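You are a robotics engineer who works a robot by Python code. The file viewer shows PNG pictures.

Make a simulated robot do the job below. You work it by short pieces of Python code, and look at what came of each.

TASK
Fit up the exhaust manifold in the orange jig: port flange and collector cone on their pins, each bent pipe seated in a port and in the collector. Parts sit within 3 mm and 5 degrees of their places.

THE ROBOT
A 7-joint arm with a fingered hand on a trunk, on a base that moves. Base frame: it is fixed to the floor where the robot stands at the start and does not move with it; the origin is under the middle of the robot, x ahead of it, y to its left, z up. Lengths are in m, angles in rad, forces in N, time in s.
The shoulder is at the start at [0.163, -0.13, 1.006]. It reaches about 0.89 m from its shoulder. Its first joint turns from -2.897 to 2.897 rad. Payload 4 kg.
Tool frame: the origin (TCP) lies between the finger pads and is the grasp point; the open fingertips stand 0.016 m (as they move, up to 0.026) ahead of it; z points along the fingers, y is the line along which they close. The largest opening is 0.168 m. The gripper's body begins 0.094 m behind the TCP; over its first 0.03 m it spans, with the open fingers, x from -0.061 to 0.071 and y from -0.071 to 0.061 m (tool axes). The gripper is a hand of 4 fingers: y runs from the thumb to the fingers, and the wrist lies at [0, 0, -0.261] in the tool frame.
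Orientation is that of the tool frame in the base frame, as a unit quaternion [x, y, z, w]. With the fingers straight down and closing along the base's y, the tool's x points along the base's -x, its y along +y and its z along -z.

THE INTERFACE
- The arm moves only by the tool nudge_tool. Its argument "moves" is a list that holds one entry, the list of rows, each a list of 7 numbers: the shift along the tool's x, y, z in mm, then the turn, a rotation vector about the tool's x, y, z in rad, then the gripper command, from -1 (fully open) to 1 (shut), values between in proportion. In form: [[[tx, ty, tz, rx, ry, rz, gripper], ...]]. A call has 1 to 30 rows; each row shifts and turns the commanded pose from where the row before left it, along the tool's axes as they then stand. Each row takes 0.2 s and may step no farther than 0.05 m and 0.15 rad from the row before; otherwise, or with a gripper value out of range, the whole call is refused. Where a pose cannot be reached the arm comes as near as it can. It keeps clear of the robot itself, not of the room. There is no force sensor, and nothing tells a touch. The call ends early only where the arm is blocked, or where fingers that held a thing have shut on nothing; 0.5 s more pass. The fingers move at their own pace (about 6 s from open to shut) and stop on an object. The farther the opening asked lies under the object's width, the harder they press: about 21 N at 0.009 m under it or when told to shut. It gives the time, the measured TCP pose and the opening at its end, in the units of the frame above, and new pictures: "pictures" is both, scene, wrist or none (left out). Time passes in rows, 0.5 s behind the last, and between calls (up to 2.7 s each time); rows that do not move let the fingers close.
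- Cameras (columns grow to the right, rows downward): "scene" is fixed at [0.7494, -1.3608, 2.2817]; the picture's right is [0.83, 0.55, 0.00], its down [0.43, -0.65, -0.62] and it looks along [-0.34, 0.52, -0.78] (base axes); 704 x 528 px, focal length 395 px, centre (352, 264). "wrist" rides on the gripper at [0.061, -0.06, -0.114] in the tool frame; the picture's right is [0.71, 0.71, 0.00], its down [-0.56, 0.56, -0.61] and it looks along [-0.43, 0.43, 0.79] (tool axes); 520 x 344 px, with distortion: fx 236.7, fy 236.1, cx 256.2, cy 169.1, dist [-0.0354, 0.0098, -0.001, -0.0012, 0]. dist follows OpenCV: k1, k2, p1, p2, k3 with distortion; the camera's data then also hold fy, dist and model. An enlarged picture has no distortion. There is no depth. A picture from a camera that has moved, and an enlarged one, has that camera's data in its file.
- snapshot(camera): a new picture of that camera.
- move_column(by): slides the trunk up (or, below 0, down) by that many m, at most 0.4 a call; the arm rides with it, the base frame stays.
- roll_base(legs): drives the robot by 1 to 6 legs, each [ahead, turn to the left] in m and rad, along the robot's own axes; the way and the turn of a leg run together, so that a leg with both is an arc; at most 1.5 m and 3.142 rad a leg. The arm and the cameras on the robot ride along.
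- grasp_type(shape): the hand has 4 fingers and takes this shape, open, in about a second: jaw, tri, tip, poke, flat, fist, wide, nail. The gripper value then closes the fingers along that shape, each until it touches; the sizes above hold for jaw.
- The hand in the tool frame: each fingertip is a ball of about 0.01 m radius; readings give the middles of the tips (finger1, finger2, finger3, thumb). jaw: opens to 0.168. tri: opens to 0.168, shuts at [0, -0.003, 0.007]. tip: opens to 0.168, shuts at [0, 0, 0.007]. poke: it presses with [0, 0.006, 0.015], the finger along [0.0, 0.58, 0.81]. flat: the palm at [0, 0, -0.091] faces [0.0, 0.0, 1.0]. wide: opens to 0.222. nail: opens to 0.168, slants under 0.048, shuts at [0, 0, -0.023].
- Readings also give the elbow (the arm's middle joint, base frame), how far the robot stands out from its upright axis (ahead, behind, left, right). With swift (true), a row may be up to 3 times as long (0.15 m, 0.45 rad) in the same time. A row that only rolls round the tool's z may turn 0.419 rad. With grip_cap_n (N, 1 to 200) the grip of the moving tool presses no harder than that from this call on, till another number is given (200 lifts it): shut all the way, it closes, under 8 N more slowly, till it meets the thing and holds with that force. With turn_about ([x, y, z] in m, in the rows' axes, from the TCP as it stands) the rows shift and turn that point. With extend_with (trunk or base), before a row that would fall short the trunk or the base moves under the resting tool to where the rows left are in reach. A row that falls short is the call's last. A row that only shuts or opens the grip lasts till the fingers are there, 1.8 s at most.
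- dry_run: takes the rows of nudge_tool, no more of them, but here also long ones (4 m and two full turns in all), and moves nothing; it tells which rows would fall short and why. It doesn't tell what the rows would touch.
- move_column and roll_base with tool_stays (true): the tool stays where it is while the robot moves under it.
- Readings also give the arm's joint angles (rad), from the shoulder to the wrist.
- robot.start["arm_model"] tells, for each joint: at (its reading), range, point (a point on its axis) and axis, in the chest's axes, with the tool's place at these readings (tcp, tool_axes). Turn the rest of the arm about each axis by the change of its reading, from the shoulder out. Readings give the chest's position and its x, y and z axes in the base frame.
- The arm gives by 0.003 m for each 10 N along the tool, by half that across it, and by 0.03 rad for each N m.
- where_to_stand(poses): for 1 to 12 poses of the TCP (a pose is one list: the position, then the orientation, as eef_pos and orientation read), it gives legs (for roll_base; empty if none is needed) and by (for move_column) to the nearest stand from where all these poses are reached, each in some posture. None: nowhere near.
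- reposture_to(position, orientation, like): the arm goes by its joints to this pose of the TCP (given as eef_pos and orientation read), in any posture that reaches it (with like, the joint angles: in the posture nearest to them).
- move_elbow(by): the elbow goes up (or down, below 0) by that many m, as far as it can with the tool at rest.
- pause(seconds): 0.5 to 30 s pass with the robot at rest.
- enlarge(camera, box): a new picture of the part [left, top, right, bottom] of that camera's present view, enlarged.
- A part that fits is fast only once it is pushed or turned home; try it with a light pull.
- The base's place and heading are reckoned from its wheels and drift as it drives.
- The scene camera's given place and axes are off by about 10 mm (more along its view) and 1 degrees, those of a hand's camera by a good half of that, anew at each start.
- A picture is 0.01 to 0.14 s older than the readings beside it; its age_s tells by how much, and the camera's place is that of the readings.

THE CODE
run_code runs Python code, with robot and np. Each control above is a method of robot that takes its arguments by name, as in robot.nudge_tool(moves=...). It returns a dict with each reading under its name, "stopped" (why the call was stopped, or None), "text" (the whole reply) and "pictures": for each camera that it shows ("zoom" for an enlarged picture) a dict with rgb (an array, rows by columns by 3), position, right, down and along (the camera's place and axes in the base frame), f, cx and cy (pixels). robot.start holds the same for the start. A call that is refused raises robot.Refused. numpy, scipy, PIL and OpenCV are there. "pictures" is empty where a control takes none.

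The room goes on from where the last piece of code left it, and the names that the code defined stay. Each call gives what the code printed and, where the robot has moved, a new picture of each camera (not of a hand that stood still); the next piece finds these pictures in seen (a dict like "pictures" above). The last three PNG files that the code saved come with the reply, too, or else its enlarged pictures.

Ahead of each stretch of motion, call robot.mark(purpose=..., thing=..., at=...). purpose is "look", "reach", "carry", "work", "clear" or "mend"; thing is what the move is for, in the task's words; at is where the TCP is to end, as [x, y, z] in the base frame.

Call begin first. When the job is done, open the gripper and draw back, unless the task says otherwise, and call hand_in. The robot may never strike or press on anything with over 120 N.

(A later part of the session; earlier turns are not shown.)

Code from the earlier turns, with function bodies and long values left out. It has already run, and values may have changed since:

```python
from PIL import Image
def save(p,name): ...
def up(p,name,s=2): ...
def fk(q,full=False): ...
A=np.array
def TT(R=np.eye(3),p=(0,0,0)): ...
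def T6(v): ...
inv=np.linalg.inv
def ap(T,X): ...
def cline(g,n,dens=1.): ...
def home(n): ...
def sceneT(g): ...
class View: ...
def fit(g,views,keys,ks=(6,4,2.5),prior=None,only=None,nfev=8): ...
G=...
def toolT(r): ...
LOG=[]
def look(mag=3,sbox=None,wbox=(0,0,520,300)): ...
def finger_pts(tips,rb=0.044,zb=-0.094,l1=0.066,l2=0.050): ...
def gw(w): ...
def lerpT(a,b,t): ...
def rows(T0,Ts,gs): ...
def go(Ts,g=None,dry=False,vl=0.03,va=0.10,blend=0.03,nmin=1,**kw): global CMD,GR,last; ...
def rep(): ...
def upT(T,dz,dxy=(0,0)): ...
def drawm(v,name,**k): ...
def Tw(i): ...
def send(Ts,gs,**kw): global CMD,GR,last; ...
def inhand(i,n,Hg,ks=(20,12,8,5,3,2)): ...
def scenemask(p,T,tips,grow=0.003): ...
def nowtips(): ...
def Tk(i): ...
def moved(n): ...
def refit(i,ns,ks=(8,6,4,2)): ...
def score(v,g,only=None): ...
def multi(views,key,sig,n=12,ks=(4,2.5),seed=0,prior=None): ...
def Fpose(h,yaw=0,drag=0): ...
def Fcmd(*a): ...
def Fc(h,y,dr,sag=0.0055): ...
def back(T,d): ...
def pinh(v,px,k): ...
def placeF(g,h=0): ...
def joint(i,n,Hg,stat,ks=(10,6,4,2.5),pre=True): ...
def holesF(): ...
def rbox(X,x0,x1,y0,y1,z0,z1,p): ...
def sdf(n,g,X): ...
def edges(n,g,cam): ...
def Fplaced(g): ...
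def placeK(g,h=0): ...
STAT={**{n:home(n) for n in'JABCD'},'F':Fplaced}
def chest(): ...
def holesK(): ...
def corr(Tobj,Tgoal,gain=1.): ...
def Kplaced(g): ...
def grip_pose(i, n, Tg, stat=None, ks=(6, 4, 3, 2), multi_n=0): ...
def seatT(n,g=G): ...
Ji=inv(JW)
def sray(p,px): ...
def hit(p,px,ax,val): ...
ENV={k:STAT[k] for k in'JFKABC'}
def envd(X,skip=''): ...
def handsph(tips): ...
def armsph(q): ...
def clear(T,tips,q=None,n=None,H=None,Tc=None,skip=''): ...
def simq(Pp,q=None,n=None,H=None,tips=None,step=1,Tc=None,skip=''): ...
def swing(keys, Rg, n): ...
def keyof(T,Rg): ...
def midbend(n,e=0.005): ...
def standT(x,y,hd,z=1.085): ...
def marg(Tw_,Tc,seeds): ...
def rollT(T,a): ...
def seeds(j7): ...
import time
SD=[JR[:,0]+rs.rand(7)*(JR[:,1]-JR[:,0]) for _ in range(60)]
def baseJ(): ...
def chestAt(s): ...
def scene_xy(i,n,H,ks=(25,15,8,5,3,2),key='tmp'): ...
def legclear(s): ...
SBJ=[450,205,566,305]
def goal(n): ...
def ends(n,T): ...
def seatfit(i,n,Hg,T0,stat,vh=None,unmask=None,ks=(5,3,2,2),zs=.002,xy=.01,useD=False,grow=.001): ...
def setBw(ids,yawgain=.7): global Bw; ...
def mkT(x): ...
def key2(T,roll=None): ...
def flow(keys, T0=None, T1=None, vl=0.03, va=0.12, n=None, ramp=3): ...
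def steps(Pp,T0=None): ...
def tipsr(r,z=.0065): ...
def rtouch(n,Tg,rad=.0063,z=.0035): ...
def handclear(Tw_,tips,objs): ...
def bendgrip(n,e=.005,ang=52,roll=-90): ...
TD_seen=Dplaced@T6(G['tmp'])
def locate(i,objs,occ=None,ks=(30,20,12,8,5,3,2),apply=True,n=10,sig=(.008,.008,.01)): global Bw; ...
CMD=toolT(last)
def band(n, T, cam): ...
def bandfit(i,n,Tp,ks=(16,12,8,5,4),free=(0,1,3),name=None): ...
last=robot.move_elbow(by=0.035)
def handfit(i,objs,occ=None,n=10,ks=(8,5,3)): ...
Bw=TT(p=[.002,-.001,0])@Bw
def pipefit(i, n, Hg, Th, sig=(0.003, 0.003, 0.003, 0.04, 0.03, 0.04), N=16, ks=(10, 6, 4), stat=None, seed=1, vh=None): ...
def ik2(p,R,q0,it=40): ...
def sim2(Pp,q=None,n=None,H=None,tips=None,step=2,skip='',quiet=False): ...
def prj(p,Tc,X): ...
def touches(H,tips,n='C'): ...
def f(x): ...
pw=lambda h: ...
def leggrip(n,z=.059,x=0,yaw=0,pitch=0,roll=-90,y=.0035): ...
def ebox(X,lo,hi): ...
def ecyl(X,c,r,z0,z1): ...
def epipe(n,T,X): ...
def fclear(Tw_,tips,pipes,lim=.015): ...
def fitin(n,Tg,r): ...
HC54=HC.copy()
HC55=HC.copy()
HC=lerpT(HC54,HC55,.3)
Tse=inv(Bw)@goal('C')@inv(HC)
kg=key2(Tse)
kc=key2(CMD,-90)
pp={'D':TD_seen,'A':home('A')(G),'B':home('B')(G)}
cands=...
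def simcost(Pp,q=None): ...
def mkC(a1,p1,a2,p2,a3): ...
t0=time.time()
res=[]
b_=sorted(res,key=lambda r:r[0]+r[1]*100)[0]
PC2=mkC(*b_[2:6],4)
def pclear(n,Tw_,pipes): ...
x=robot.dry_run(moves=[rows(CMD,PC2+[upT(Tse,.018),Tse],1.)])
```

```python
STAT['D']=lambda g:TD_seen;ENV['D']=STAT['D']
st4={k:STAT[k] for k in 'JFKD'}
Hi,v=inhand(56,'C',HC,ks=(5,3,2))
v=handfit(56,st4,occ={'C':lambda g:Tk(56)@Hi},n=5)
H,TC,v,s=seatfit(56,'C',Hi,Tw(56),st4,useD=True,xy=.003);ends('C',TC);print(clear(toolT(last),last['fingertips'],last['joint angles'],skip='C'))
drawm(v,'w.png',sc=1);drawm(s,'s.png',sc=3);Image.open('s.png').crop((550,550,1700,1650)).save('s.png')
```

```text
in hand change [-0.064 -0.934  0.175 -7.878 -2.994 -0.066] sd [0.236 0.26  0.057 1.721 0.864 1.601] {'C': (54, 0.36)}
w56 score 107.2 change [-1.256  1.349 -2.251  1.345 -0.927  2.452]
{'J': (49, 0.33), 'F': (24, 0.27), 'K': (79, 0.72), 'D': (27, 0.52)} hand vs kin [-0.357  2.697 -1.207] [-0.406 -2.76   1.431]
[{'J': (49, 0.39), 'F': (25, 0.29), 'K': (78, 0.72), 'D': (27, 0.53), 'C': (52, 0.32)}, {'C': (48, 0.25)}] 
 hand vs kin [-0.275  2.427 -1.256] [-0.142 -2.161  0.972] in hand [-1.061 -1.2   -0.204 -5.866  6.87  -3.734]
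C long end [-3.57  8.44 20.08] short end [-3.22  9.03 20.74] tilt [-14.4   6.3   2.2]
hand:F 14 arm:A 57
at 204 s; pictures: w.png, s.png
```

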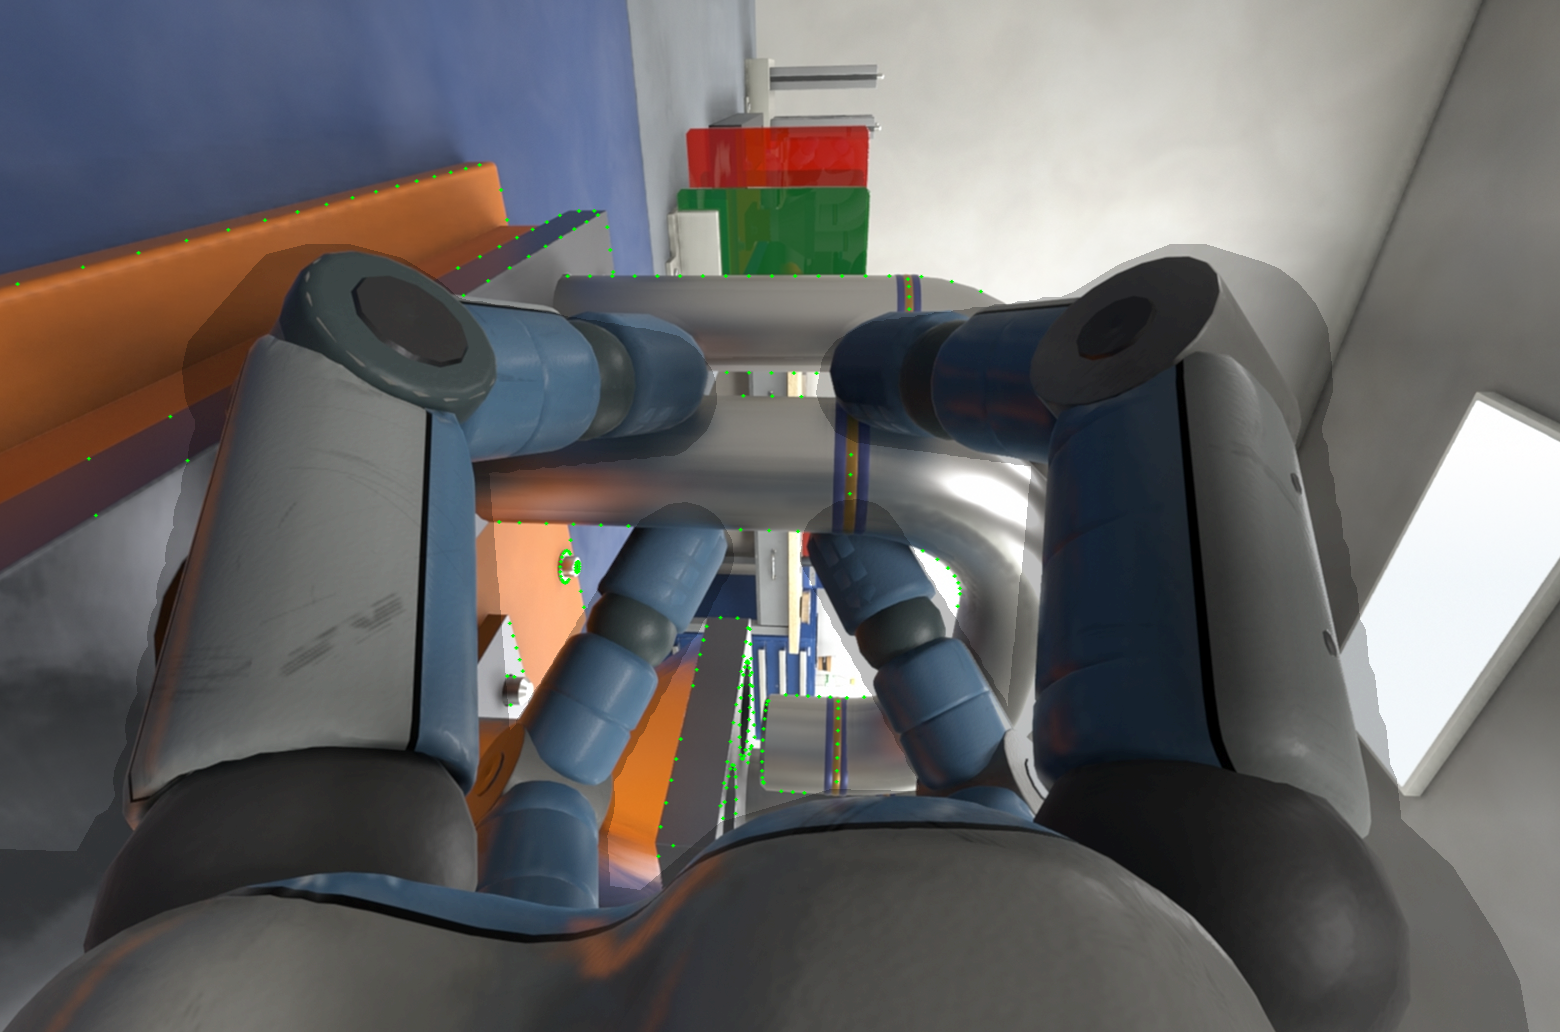

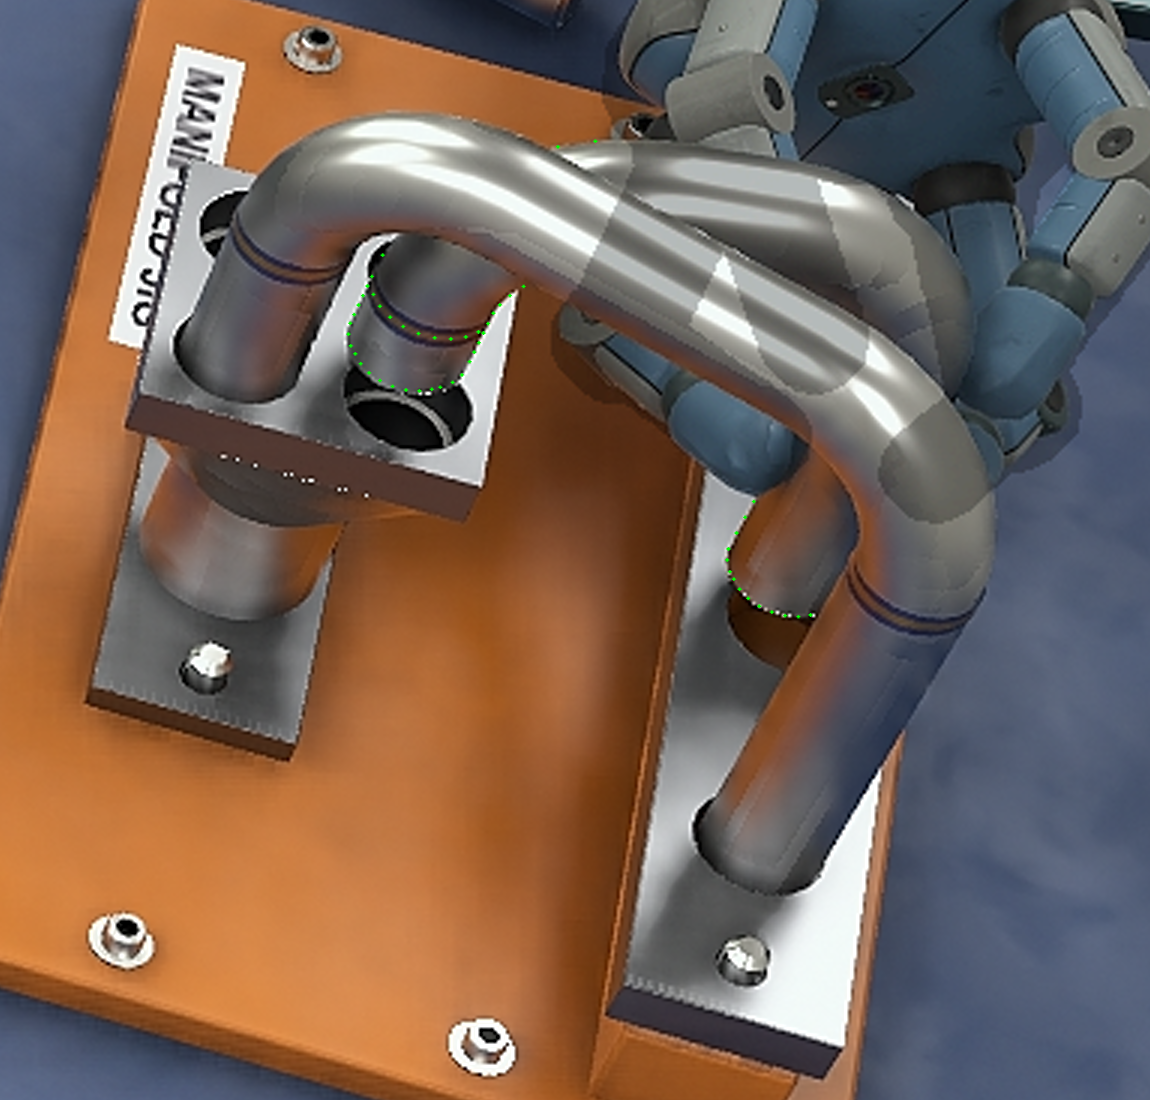

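```python
HC=H;Tprev=Tw(56)@inv(Tk(56))
Ts_=[corr(TC,upT(goal('C'),.0175)),corr(TC,upT(goal('C'),.0148))]
x=robot.dry_run(moves=[rows(CMD,Ts_+[corr(TC,goal('C'))],1.)]);print(x['text'])
def seatlook(n,H,stat,Tprev,**k):
    look(sbox=SBJ,wbox=(0,0,520,344));i=len(LOG)-1;print(i)
    H2,T,v,s=seatfit(i,n,H,Tprev@Tk(i),stat,useD=True,xy=.003,**k);ends(n,T);ends(n,Tprev@Tk(i)@H)
    drawm(v,'w.png',sc=1);drawm(s,'s.png',sc=3);Image.open('s.png').crop((550,450,1750,1650)).save('s.png');return i,H2,T
if 'every row' in x['text']:
    go(Ts_,vl=.005,blend=.002,nmin=5)
    i,H,TC=seatlook('C',HC,st4,Tprev,ks=(7,4,3,2))
```

```text
every row is in reach
fingertips at the last pose, as now bent (base frame): [[0.827, -0.078, 0.984], [0.787, -0.089, 0.98], [0.788, -0.085, 0.942], [0.827, -0.074, 0.941]]
t 205.6 pos [0.8041, -0.0773, 0.9765] err mm [-2.243  0.594 -0.134] mrad [5.029 4.459 7.391] w 0.0507 
 q [0.73, -0.283, 0.89, 2.417, 1.452, 0.194, 2.581] chest [0.2988, 0.039, 1.0853] 
 tips [[0.0314, 0.0001, 0.0044], [0.0007, 0.0272, 0.0039], [-0.0274, 0.0009, 0.0044], [0.0001, -0.0291, 0.0037]]
57
[{'J': (47, 0.3), 'F': (23, 0.29), 'K': (58, 0.69), 'D': (19, 0.94), 'C': (50, 0.34)}, {'C': (48, 0.31)}] 
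 hand vs kin [-1.613  3.842 -1.473] [ 0.534 -1.843  0.952] in hand [-0.078 -0.109  0.245 -0.486 -2.246  4.663]
C long end [ 0.36  2.08 15.78] short end [ 0.1   1.35 15.28] tilt [ 4.9 -4.7  4.3]
C long end [ 1.21  0.34 15.78] short end [ 1.07  0.12 15.51] tilt [ 4.6 -2.5 -0.3]
at 206 s; pictures: scene, wrist, w.png, s.png
```

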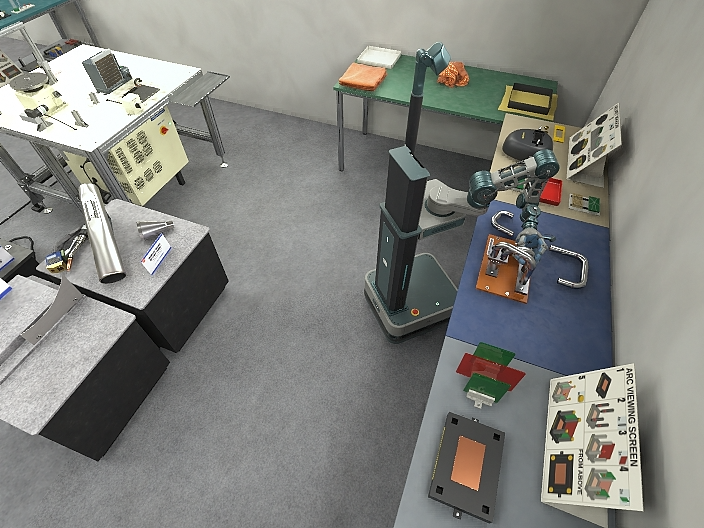

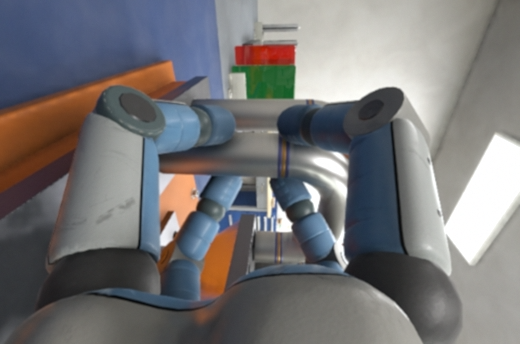

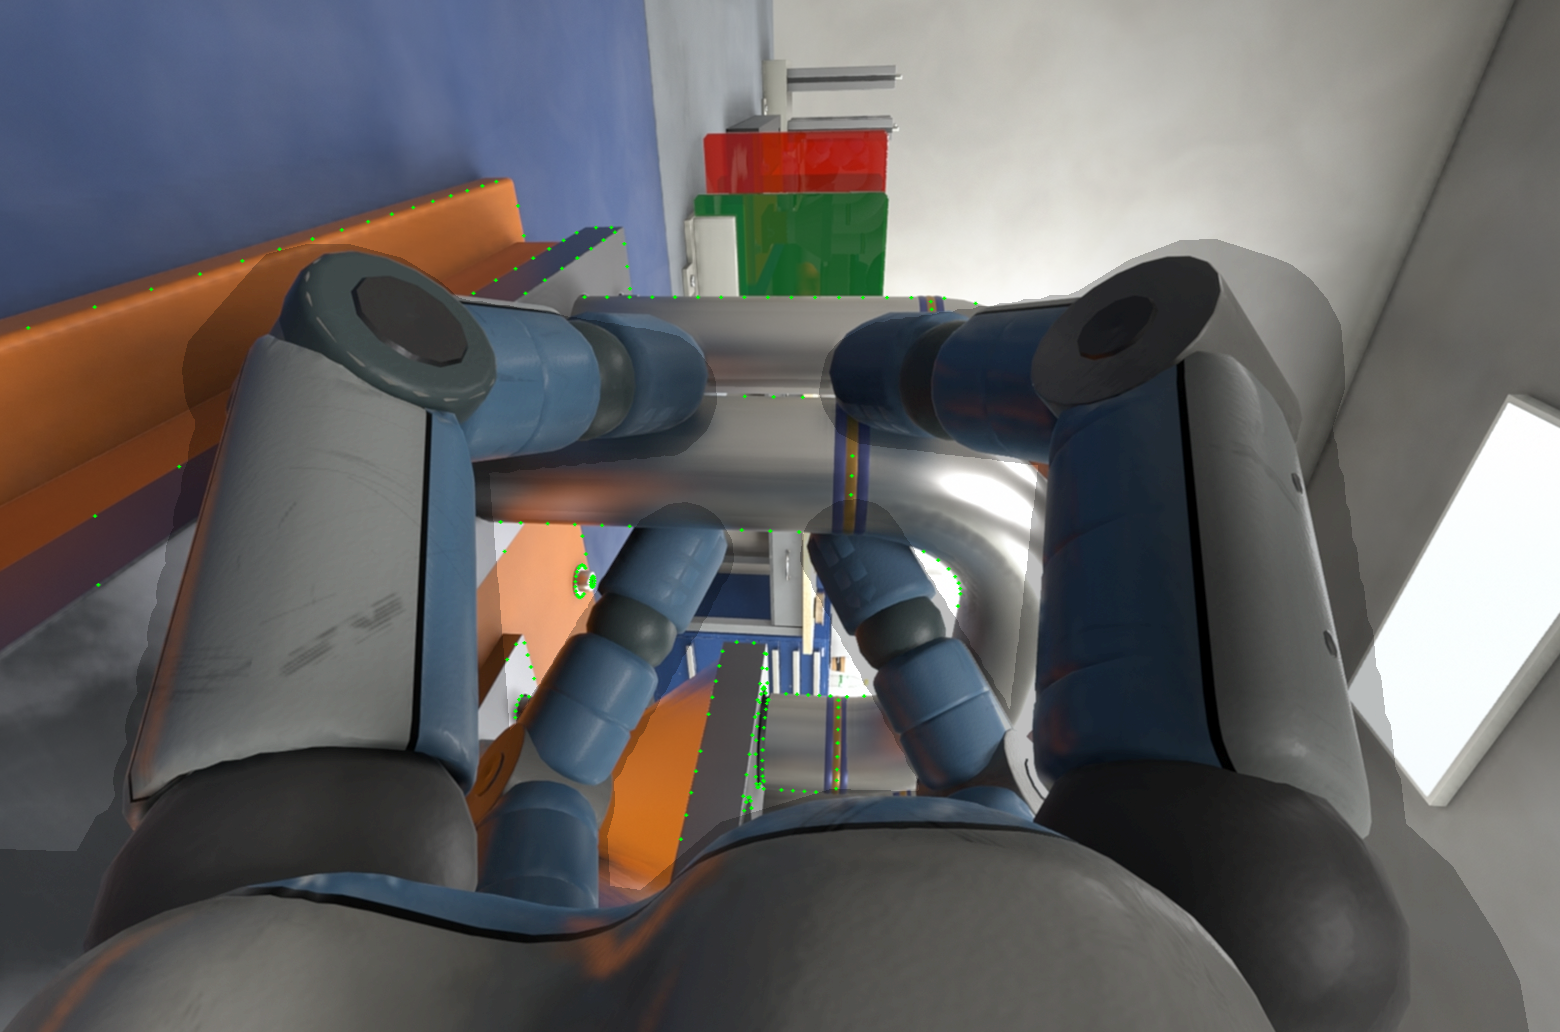

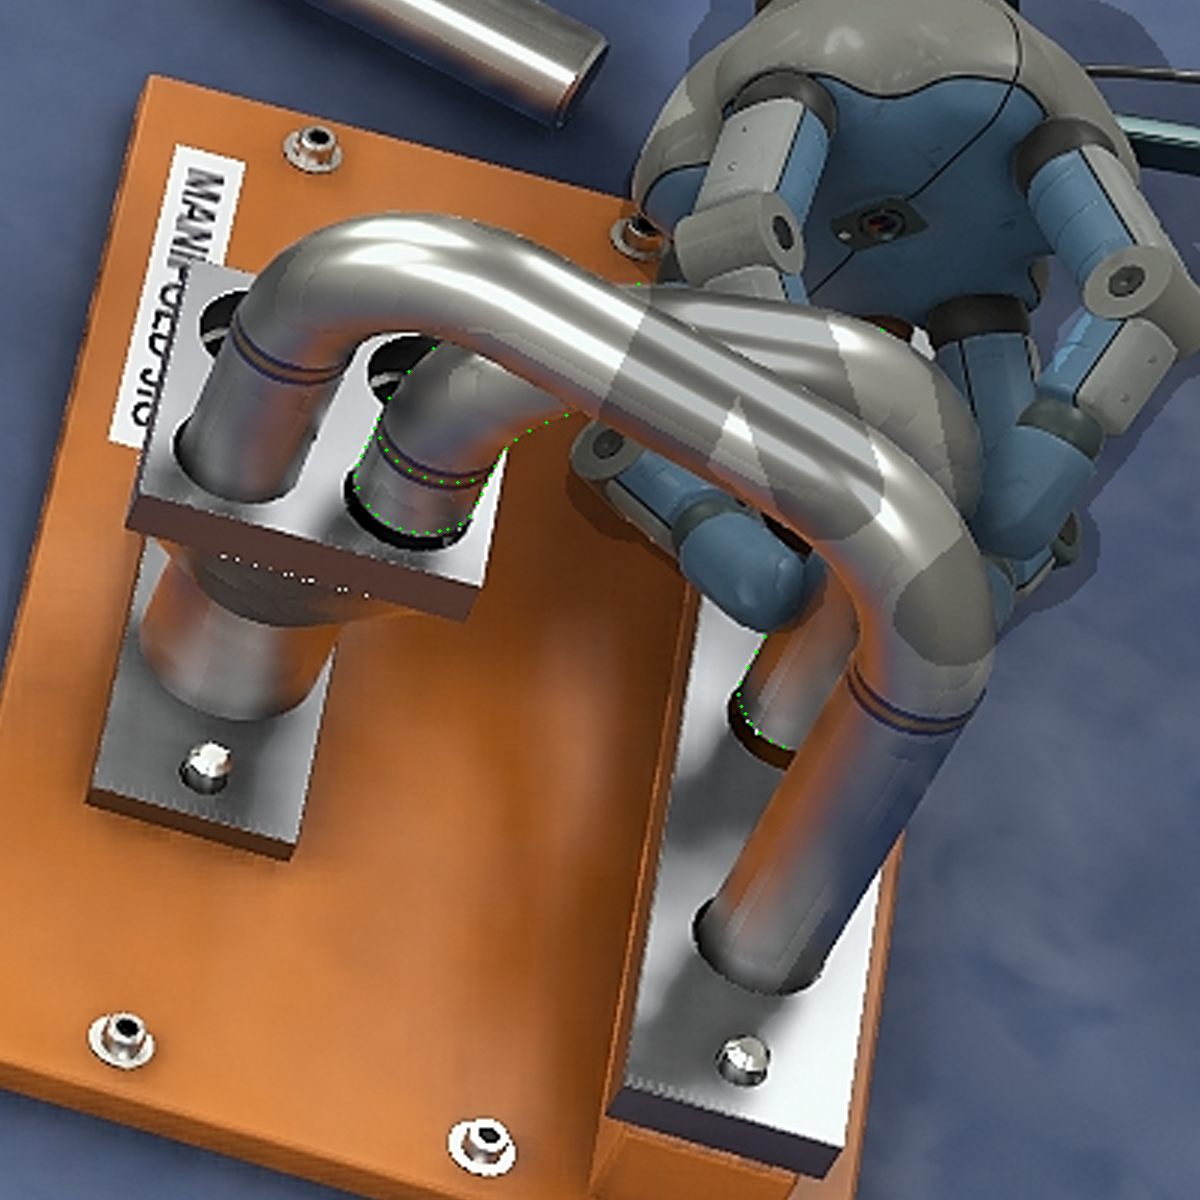

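```python
HC=H;Tprev=Tw(57)@inv(Tk(57));gC=goal('C')@TT(p=[0,.0002,0])
go([corr(TC,upT(gC,.013)),corr(TC,upT(gC,-.0003))],vl=.004,blend=.002,nmin=7)
i,H,TC=seatlook('C',HC,st4,Tprev,ks=(7,4,3,2))
```

```text
t 207.5 pos [0.8054, -0.0784, 0.9608] err mm [-1.42   0.999  0.27 ] mrad [ 0.998  0.465 -0.717] w 0.0498 
 q [0.733, -0.279, 0.97, 2.368, 1.456, 0.194, 2.608] chest [0.2987, 0.039, 1.0853] 
 tips [[0.0314, 0.0001, 0.0044], [0.0007, 0.0272, 0.0039], [-0.0274, 0.0009, 0.0044], [0.0001, -0.0291, 0.0037]]
58
[{'J': (23, 0.46), 'F': (32, 0.31), 'K': (27, 0.57), 'D': (17, 0.56), 'C': (36, 0.28)}, {'C': (24, 0.17)}] 
 hand vs kin [-1.106  4.594 -1.249] [ 2.387 -1.588  0.077] in hand [-0.059  0.391 -0.056  7.922 -0.353  0.071]
C long end [0.8  0.8  0.65] short end [0.68 1.05 0.43] tilt [ 6.  -2.1 -5.5]
C long end [ 0.12 -0.23  0.5 ] short end [0.05 0.48 0.36] tilt [-3.8 -1.3 -4.7]
at 207 s; pictures: scene, wrist, w.png, s.png
```

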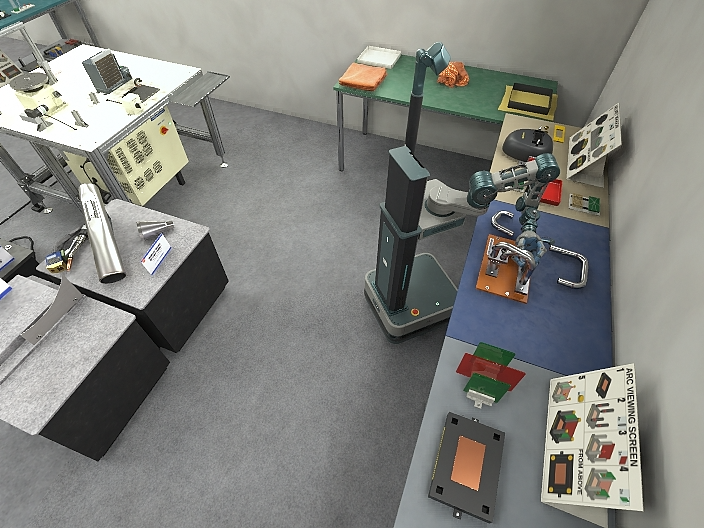

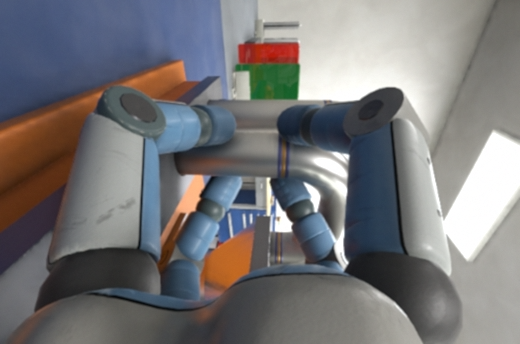

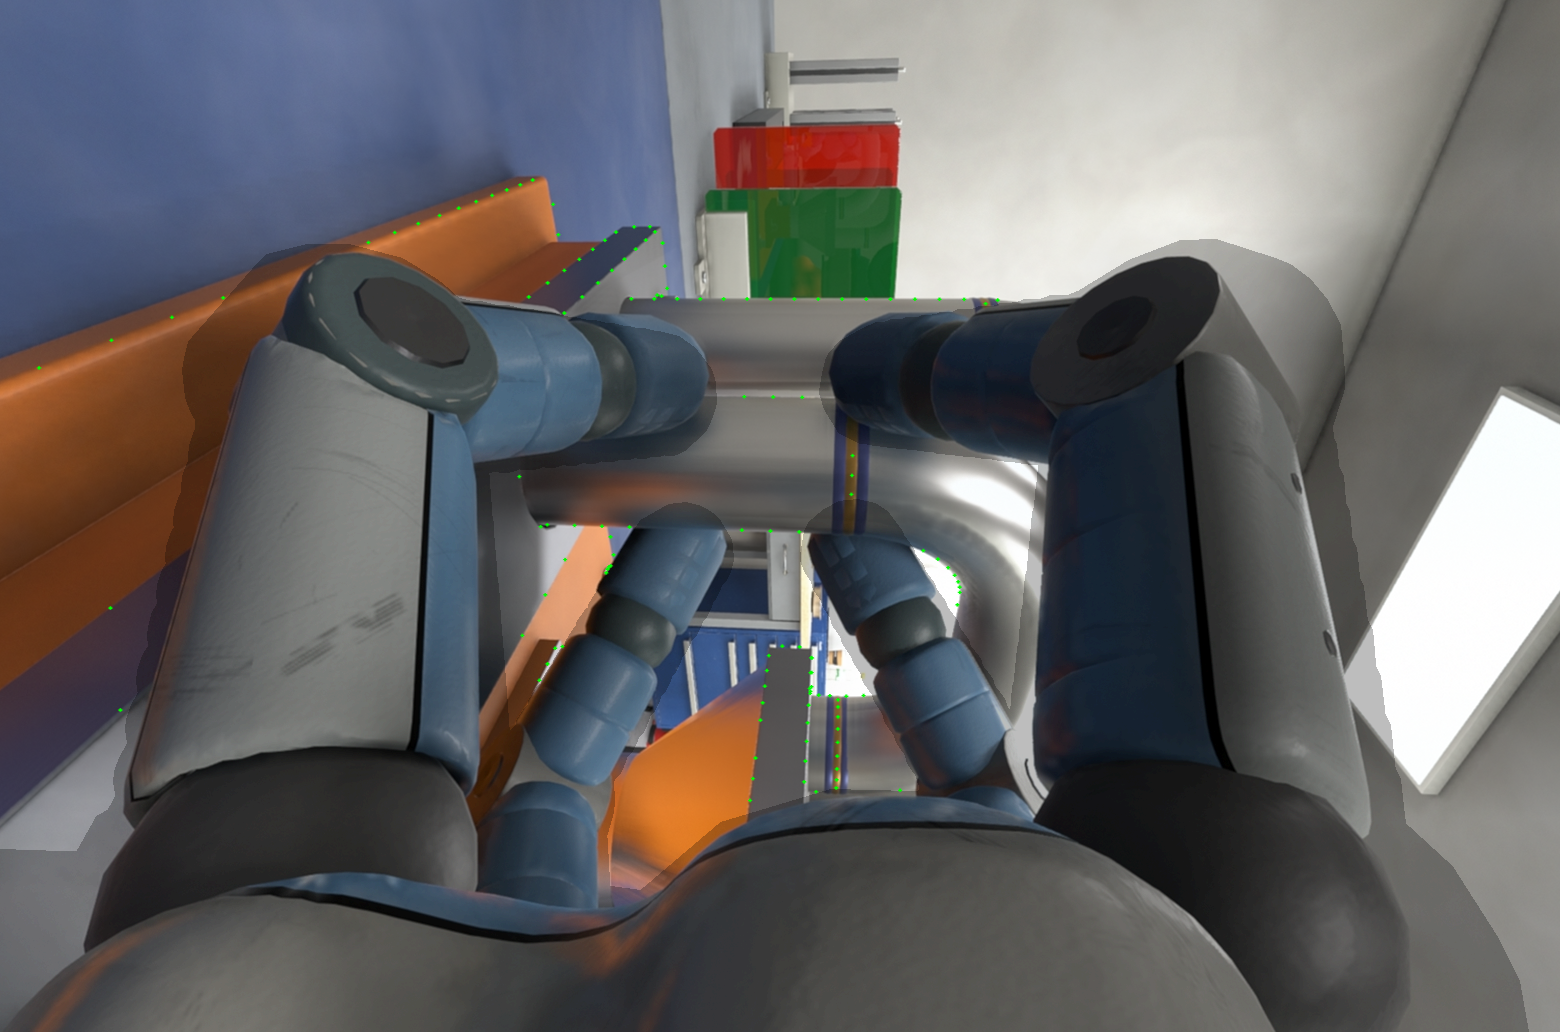

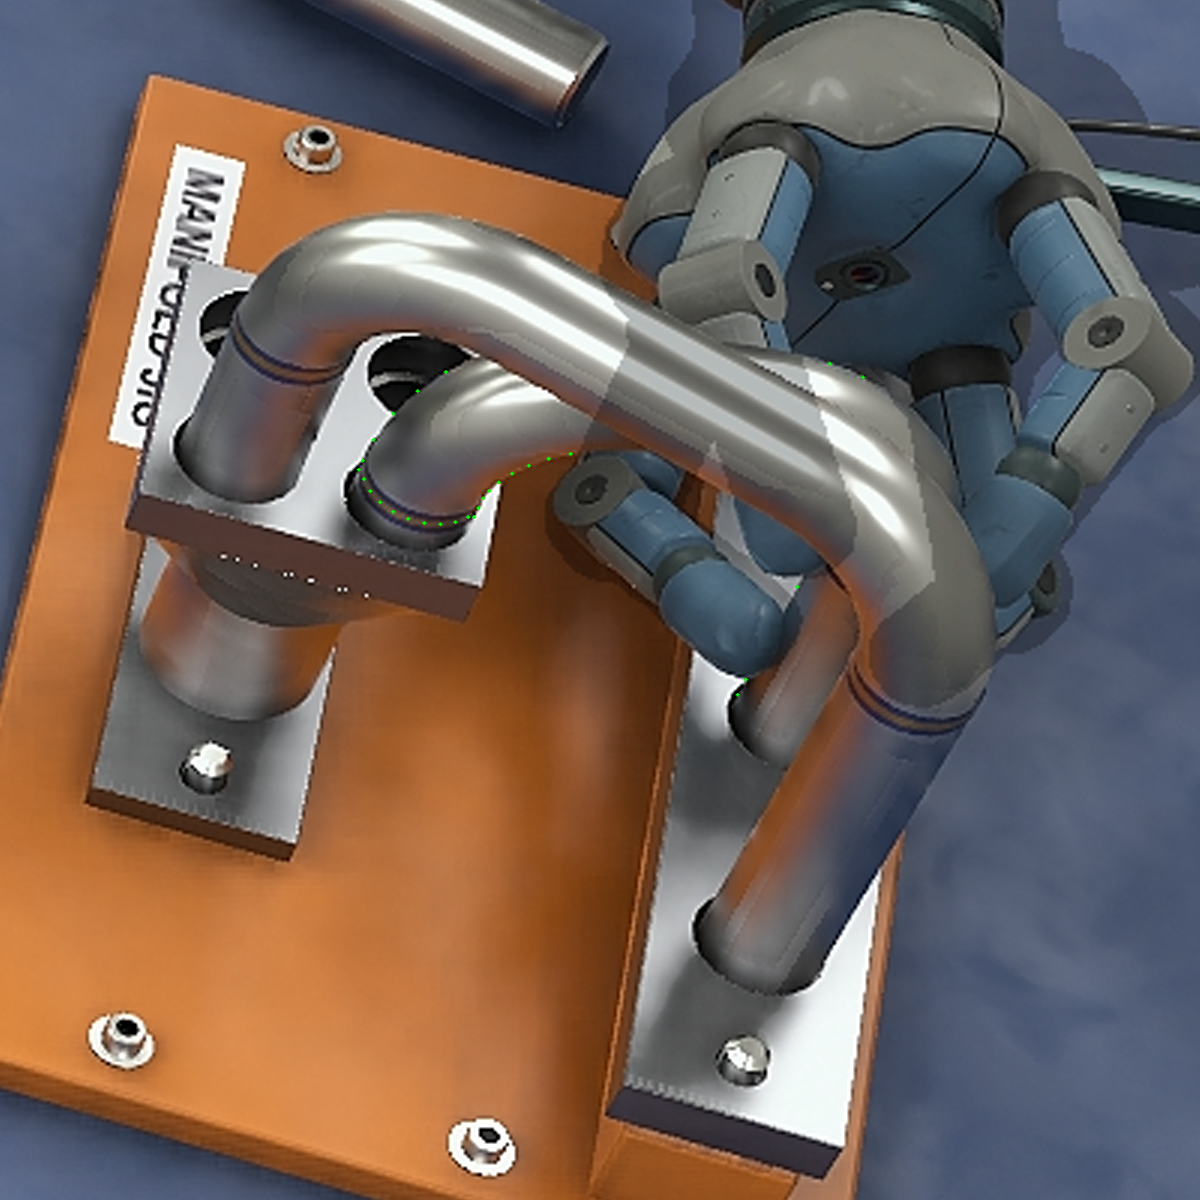

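```python
HC=H;T58=Tw(58);Cplaced=goal('C')@TT(p=[.0005,.0008,0]);STAT['C']=lambda g:Cplaced;ENV['C']=STAT['C']
s=refit(58,'A',ks=(4,3,2))
def fitw(n,Tp,Th,r):
    L=finger_pts(tipsr(r));c=A([a for a,b in L]).reshape(4,32,3)[:,16:30];return A([min((epipe(n,Tp,ap(Th,c[k])+b*Tp[:3,1])-.0098).min() for b in(0,.003,.006)) for k in range(4)])*1000
for r_ in(.038,.040,.042):
    for dx in(0,-.002,-.003): print(r_,dx,fitw('C',TC,TT(p=TC[:3,0]*dx)@T58,r_),fclear(TT(p=TC[:3,0]*dx)@T58,tipsr(r_),{'D':TD_seen}))
print([fclear(TT(p=TC[:3,0]*-.002+TC[:3,1]*b+[0,0,z_])@T58,tipsr(.04),{'C':TC}) for b,z_ in((.01,0),(.02,.002),(.03,.005))])
TgA=leggrip('A',z=G['LA']+.042-.003,x=-G['spA']/2,roll=90,y=.0055)
TpA=inv(Bw)@home('A')(G)@TgA;kp=key2(TpA,90);kc=key2(CMD);print(kc,kp)
for nm,T in(('pick',Bw@TpA),('place',goal('A')@TgA)):
    res=[]
    for s_ in SD[:50]:
        m,q=marg(T,chest(),[s_])
        if q is not None and not any(np.abs(q-b).max()<.3 for a_,b in res): res.append((m,q))
    for m,q in sorted(res,key=lambda a:-a[0])[:3]: print('  ',nm,round(m,3),q.round(2),ap(Ji@Bw@chest(),fk(q,True)[2][[2,3,4]]).round(2).tolist())
```

```text
{'A': array([-0.029, -0.191,  0.575])} {'A': (138, 0.17)}
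0.038 0 [2.747 1.757 2.313 4.019] {'F': (6.3, '3.9'), 'pin': (13.4, '4.2')}
0.038 -0.002 [0.779 3.436 4.294 2.021] {'F': (5.0, '3.10'), 'pin': (13.9, '4.2')}
0.038 -0.003 [-0.207  4.244  5.286  1.022] {'F': (4.4, '3.10'), 'pin': (14.2, '4.2')}
0.04 0 [4.311 2.2   3.68  5.482] {'F': (6.3, '3.9'), 'pin': (13.4, '4.2')}
0.04 -0.002 [2.338 3.664 5.661 3.483] {'F': (5.0, '3.10'), 'pin': (13.9, '4.2')}
0.04 -0.003 [1.352 4.217 6.653 2.484] {'F': (4.3, '3.10'), 'pin': (14.2, '4.2')}
0.042 0 [5.905 2.276 5.045 6.946] {'F': (6.0, '2.26'), 'pin': (13.4, '4.2')}
0.042 -0.002 [3.947 3.269 7.027 4.947] {'F': (5.0, '3.10'), 'pin': (13.9, '4.2')}
0.042 -0.003 [2.97  3.618 8.019 3.948] {'F': (4.3, '3.10'), 'pin': (14.2, '4.2')}
[{'F': (4.1, '3.10'), 'pin': (13.5, '4.2'), 'C': (3.3, '0.29')}, {'F': (4.6, '3.11'), 'pin': (14.7, '4.1'), 'C': (7.8, '0.29')}, {'F': (5.0, '3.30'), 'pin': (13.4, '4.8'), 'C': (14.5, '1.29')}]
[  0.002  -0.031   0.103 -84.179  85.838 -87.993] [ -0.158   0.296   0.019 161.053   0.     90.   ]
   pick 0.364 [-0.93  1.99  0.23  2.2   0.    0.71  0.82] [[-0.45, 0.39, 0.23], [-0.36, 0.36, 0.48], [-0.2, 0.31, 0.34]]
   pick 0.363 [ 1.93 -1.99  0.23  2.2   0.    0.71  1.95] [[-0.37, 0.07, 0.23], [-0.3, 0.14, 0.48], [-0.19, 0.26, 0.34]]
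   place 0.13 [-1.37  2.23  0.97  1.71  1.34 -0.44 -1.29] [[-0.52, 0.36, 0.23], [-0.29, 0.34, 0.35], [-0.16, 0.33, 0.17]]
   place 0.094 [-0.36  1.96  0.77  2.47 -1.29 -1.91  2.66] [[-0.36, 0.37, 0.23], [-0.22, 0.22, 0.39], [-0.21, 0.21, 0.18]]
   place 0.051 [ 1.58 -1.92  0.81  2.51  1.42  0.69 -0.54] [[-0.32, 0.1, 0.23], [-0.22, 0.29, 0.38], [-0.23, 0.29, 0.17]]
at 207 s; pictures: none, as the robot has not moved
```

```python
Tr0=corr(T58,TT(p=TC[:3,0]*-.0012)@T58);Tr1=corr(T58,TT(p=TC[:3,0]*-.0012+TC[:3,1]*.028+[0,0,.002])@T58);k0=key2(Tr0);k1=key2(Tr1)
# for the vertical hand only azimuth minus roll counts: the pick is az-roll = 71 deg
def toA(a2,a3,a4,v2,v3):
    return flow([k0,k1,[*v2,a2,68,a2-12],[*v3,a3,30,a3-42],[kp[0],kp[1],.085,a4,3,a4-69],[kp[0],kp[1],.054,a4,0,a4-71.05]],Tr0,vl=.026,va=.11)
for args in((-70,-40,-10,[0,.05,.15],[-.06,.2,.15]),(-80,-70,-50,[0,.05,.15],[-.06,.2,.15]),(-55,-10,20,[0,.05,.15],[-.06,.2,.15]),(-70,-40,-10,[.02,.04,.15],[0,.2,.15])):
    P_=toA(*args);print(args);steps(P_,Tr0);simq(P_+[TpA],tips=tipsr(.04),step=4)
```

```text
(-70, -40, -10, [0, 0.05, 0.15], [-0.06, 0.2, 0.15])
23 rows; max 25.1 0.106
0 [-0.001 -0.023  0.104] [ 0.71 -0.28  0.97  2.37  1.45  0.22  2.62] 0.0 hand:C -0 arm:A 39
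4 [-0.001  0.036  0.143] [ 0.25  0.31  0.48  2.57  1.28 -0.03  2.37] 0.0017 hand:C 28 arm:table 80
8 [-0.011  0.102  0.15 ] [-0.07  0.89 -0.08  2.57  0.75  0.    1.65] 0.0 hand:K 48 arm:left 57
12 [-0.048  0.18   0.15 ] [-0.1   1.08 -0.44  2.56  0.35  0.46  1.25] 0.0 hand:F 63 arm:left 54
16 [-0.102  0.248  0.137] [-0.1   1.27 -0.58  2.57  0.03  0.83  0.98] 0.0 hand:F 74 arm:left 54
20 [-0.158  0.296  0.079] [-0.3   1.42 -0.33  2.57 -0.01  0.87  0.8 ] 0.0 hand:A 39 arm:left 74
23 [-0.158  0.296  0.019] [-0.38  1.5  -0.05  2.57  0.    0.62  0.76] 0.0 hand:A -0 arm:table 80
(-80, -70, -50, [0, 0.05, 0.15], [-0.06, 0.2, 0.15])
22 rows; max 25.1 0.106
0 [-0.001 -0.023  0.104] [ 0.71 -0.28  0.97  2.37  1.45  0.22  2.62] 0.0 hand:C -0 arm:A 39
4 [-0.     0.041  0.147] [ 0.6  -0.3   0.43  2.53  1.29  0.35  2.25] 0.0 hand:C 36 arm:table 80
8 [-0.016  0.117  0.15 ] [ 0.54 -0.34 -0.03  2.54  1.11  0.62  1.8 ] 0.0 hand:J 50 arm:table 80
12 [-0.056  0.194  0.15 ] [ 0.49 -0.39 -0.37  2.54  0.97  0.93  1.51] 0.0 hand:F 62 arm:table 80
16 [-0.119  0.264  0.128] [ 0.91 -1.2  -0.52  2.57  0.58  1.16  1.88] 0.0 hand:F 75 arm:table 80
20 [-0.158  0.296  0.062] [ 1.29 -1.42 -0.25  2.57  0.02  0.83  2.01] 0.0 hand:A 24 arm:K 54
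22 [-0.158  0.296  0.019] [ 1.38 -1.5  -0.05  2.57  0.    0.62  2.01] 0.0 hand:A -0 arm:K 56
(-55, -10, 20, [0, 0.05, 0.15], [-0.06, 0.2, 0.15])
26 rows; max 25.2 0.107
0 [-0.001 -0.023  0.104] [ 0.71 -0.28  0.97  2.37  1.45  0.22  2.62] 0.0 hand:C -1 arm:A 39
4 [-0.002  0.026  0.132] [ 0.17  0.46  0.67  2.57  1.39 -0.2   2.62] 0.0 hand:F 16 arm:left 72
8 [-0.001  0.059  0.15 ] [-0.21  1.33  0.1   2.57  0.58 -0.53  1.78] 0.0 hand:C 38 arm:left 62
12 [-0.022  0.125  0.15 ] [-0.26  1.81 -0.23  2.55 -0.18 -0.02  1.19] 0.0 hand:J 46 arm:left 69
16 [-0.058  0.197  0.15 ] [-0.29  1.91 -0.3   2.42 -0.38  0.56  1.06] 0.0 hand:F 61 arm:left 74
20 [-0.119  0.263  0.128] [-0.39  1.85 -0.31  2.4  -0.3   0.86  0.88] 0.0 hand:F 72 arm:table 80
24 [-0.158  0.296  0.062] [-0.49  1.62 -0.13  2.45 -0.01  0.81  0.77] 0.0 hand:A 24 arm:table 80
26 [-0.158  0.296  0.019] [-0.47  1.59  0.    2.51  0.    0.63  0.76] 0.0 hand:A -0 arm:table 80
(-70, -40, -10, [0.02, 0.04, 0.15], [0, 0.2, 0.15])
24 rows; max 25.9 0.109
0 [-0.001 -0.023  0.104] [ 0.71 -0.28  0.97  2.37  1.45  0.22  2.62] 0.0 hand:C -0 arm:A 39
4 [0.017 0.029 0.145] [ 0.63 -0.32  0.44  2.57  1.28  0.19  2.43] 0.0128 hand:C 22 arm:table 80
8 [0.017 0.099 0.15 ] [ 1.08 -1.15 -0.01  2.56  1.12  0.56  2.14] 0.0 hand:J 50 arm:table 80
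12 [0.003 0.187 0.15 ] [ 1.1  -1.2  -0.25  2.44  0.86  0.77  1.87] 0.0 hand:J 57 arm:table 80
16 [-0.06   0.251  0.137] [ 1.14 -1.28 -0.42  2.48  0.53  0.94  1.83] 0.0 hand:J 70 arm:K 77
20 [-0.148  0.292  0.101] [ 1.22 -1.47 -0.44  2.57  0.19  0.97  2.04] 0.0 hand:A 54 arm:K 65
24 [-0.158  0.296  0.019] [ 1.38 -1.5  -0.05  2.57  0.    0.62  2.01] 0.0 hand:A -0 arm:K 56
at 207 s; pictures: none, as the robot has not moved
```

```python
def jline(q0,q1,tips,n=None,H=None,N=11,skip=''):
    Tc=chest();ps=[]
    for t in np.linspace(0,1,N):
        q=q0+(q1-q0)*t;p,R=fk(q);T=Tc@TT(R,p);ps.append(T[:3,3]);print(round(t,2),key2(T).round(3),clear(T,tips,q,n,H,Tc,skip))
    ps=A(ps);u=ps[-1]-ps[0];u/=np.linalg.norm(u);d=ps-ps[0];print('off line',np.linalg.norm(d-np.outer(d@u,u),axis=1).max(),'length',np.linalg.norm(np.diff(ps,axis=0),axis=1).sum())
PR=flow([k0,k1,[.005,.045,.135,-84,76,-86],[.0,.115,.17,-84,52,-80]],Tr0,vl=.022,va=.11);steps(PR,Tr0)
q0=simq(PR,tips=tipsr(.04),step=2)
ThA=upT(TpA,.075);m,q1=marg(Bw@ThA,chest(),[[-.93,1.99,.23,2.2,0,.71,.82]]);print(m,q1)
jline(q0,q1,tipsr(.04))
```

```text
10 rows; max 21.9 0.11
0 [-0.001 -0.024  0.104] [ 0.72 -0.28  0.97  2.37  1.45  0.21  2.62] 0.0 hand:C -0 arm:A 39
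2 [-0.002  0.011  0.111] [ 0.64 -0.29  0.91  2.39  1.42  0.3   2.59] 0.0 hand:F 5 arm:A 55
4 [0.005 0.046 0.136] [ 0.58 -0.29  0.61  2.42  1.35  0.39  2.4 ] 0.0 hand:F 28 arm:table 80
6 [0.004 0.084 0.155] [ 0.54 -0.28  0.32  2.39  1.28  0.53  2.22] 0.0 hand:J 51 arm:table 80
8 [0.001 0.11  0.168] [ 0.53 -0.27  0.14  2.33  1.24  0.67  2.1 ] 0.0 hand:J 67 arm:table 80
9 [0.    0.115 0.17 ] [ 0.53 -0.27  0.11  2.32  1.23  0.69  2.08] 0.0 hand:J 70 arm:table 80
0.41499941218756514 [-0.866  1.941  0.028  2.151  0.     0.963  0.81 ]
0.0 [ -0.      0.115   0.17  -84.     52.001 -79.999] hand:J 70 arm:table 80
0.1 [ -0.008   0.14    0.148 -86.43   45.974 -89.385] hand:J 53 arm:table 80
0.2 [ -0.018   0.166   0.129 -88.83   40.086 -98.802] hand:J 33 arm:table 80
0.3 [  -0.03     0.191    0.114  -91.184   34.353 -108.265] hand:F 35 arm:left 79
0.4 [  -0.045    0.215    0.102  -93.481   28.793 -117.785] hand:F 38 arm:left 62
0.5 [  -0.061    0.237    0.093  -95.71    23.42  -127.374] hand:F 39 arm:left 56
0.6 [  -0.078    0.257    0.088  -97.861   18.253 -137.038] hand:A 40 arm:left 76
0.7 [  -0.097    0.273    0.085  -99.927   13.31  -146.788] hand:A 37 arm:table 80
0.8 [  -0.116    0.285    0.086 -101.9      8.608 -156.629] hand:A 37 arm:table 89
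0.9 [  -0.137    0.293    0.089 -103.779    4.165 -166.569] hand:A 42 arm:table 112
code82:7: RuntimeWarning: invalid value encountered in arccos
  z=X[:3,2];az=np.arctan2(z[1],z[0]);pt=np.arccos(-z[2]);Q=(Rz(az+np.pi/2)@Rx(np.pi/2-pt)@Rg0).T@X[:3,:3]
1.0 [ -0.158   0.296   0.095 102.823     nan     nan] hand:A 54 arm:table 135
off line 0.0483844437839119 length 0.27787338797942657
at 207 s; pictures: none, as the robot has not moved
```

```python
PRr=[CMD,Tr0]+PR;gs=[gw(.062)]*6+[gw(.0575)]*(len(PRr)-6)
x=robot.dry_run(moves=[rows(CMD,PRr,gs)]);print(x['text'])
def seated(i,n,T0,ks=(6,4,3,2)):
    G['tmp']=np.zeros(6);s=View(LOG[i]['s'],sceneT,{n:lambda g:T0@T6(g['tmp'])},scenemask(LOG[i]['s'],Tk(i),LOG[i]['r']['fingertips']),occ={k:f for k,f in STAT.items() if k!=n},sig=.3)
    fit(G,[s],['tmp'],ks=ks,prior=lambda g:g['tmp'][:3]/[.001,.001,.002]);T=T0@T6(G['tmp']);ends(n,T);print(s.stat(G));return T,s
if 'every row' in x['text']:
    robot.mark(purpose='clear',thing='bent pipe (inner right)',at=[float(a_) for a_ in PR[-1][:3,3]])
    if send(PRr,gs):
        look(sbox=SBJ,wbox=(0,0,520,344));i=len(LOG)-1;print(i)
        TC_seen,s=seated(i,'C',Cplaced);drawm(s,'s.png',sc=2);seated(i,'D',TD_seen);save(LOG[i]['w'],'w.png')
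        ThA=upT(TpA,.065);m,q1=marg(Bw@ThA,chest(),[q1]);jline(A(last['joint angles']),q1,tipsr(.04),N=8)
```

```text
every row is in reach
fingertips at the last pose, as now bent (base frame): [[0.798, 0.051, 1.045], [0.758, 0.045, 1.037], [0.758, 0.069, 1.008], [0.797, 0.078, 1.011]]
t 211.0 pos [0.775, 0.065, 1.0262] err mm [-2.994  1.194 -0.927] mrad [-1.818  6.091  8.834] w 0.0563 
 q [0.52, -0.26, 0.093, 2.33, 1.225, 0.689, 2.072] chest [0.2988, 0.0391, 1.0853] 
 tips [[0.0386, -0.0004, 0.0071], [-0.0001, 0.038, 0.0071], [-0.0379, 0.0002, 0.0068], [-0.0006, -0.0376, 0.0067]]
59
C long end [ 1.05  0.26 -1.09] short end [ 1.08  1.95 -1.07] tilt [ -3.3   0.2 -14.1]
{'C': (41, 0.11)}
D long end [0.45 1.35 0.27] short end [0.41 0.95 0.14] tilt [ 5.  -0.8  0.8]
{'D': (112, 0.16)}
0.0 [ -0.002   0.115   0.171 -83.75   52.017 -80.276] hand:J 71 arm:table 80
0.14 [ -0.014   0.151   0.14  -87.09   43.644 -93.69 ] hand:J 44 arm:table 80
0.29 [  -0.03     0.187    0.115  -90.393   35.512 -107.148] hand:F 35 arm:table 80
0.43 [  -0.051    0.221    0.096  -93.62    27.663 -120.686] hand:F 37 arm:left 56
0.57 [  -0.075    0.251    0.084  -96.737   20.142 -134.34 ] hand:A 39 arm:left 71
0.71 [  -0.101    0.274    0.079  -99.718   12.993 -148.135] hand:A 31 arm:table 80
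0.86 [  -0.129    0.29     0.079 -102.543    6.263 -162.098] hand:A 30 arm:table 104
1.0 [  -0.158    0.296    0.085 -139.205      nan      nan] hand:A 44 arm:table 137
off line 0.04534697035229119 length 0.27773743023064895
at 211 s; pictures: scene, wrist, s.png, w.png
```

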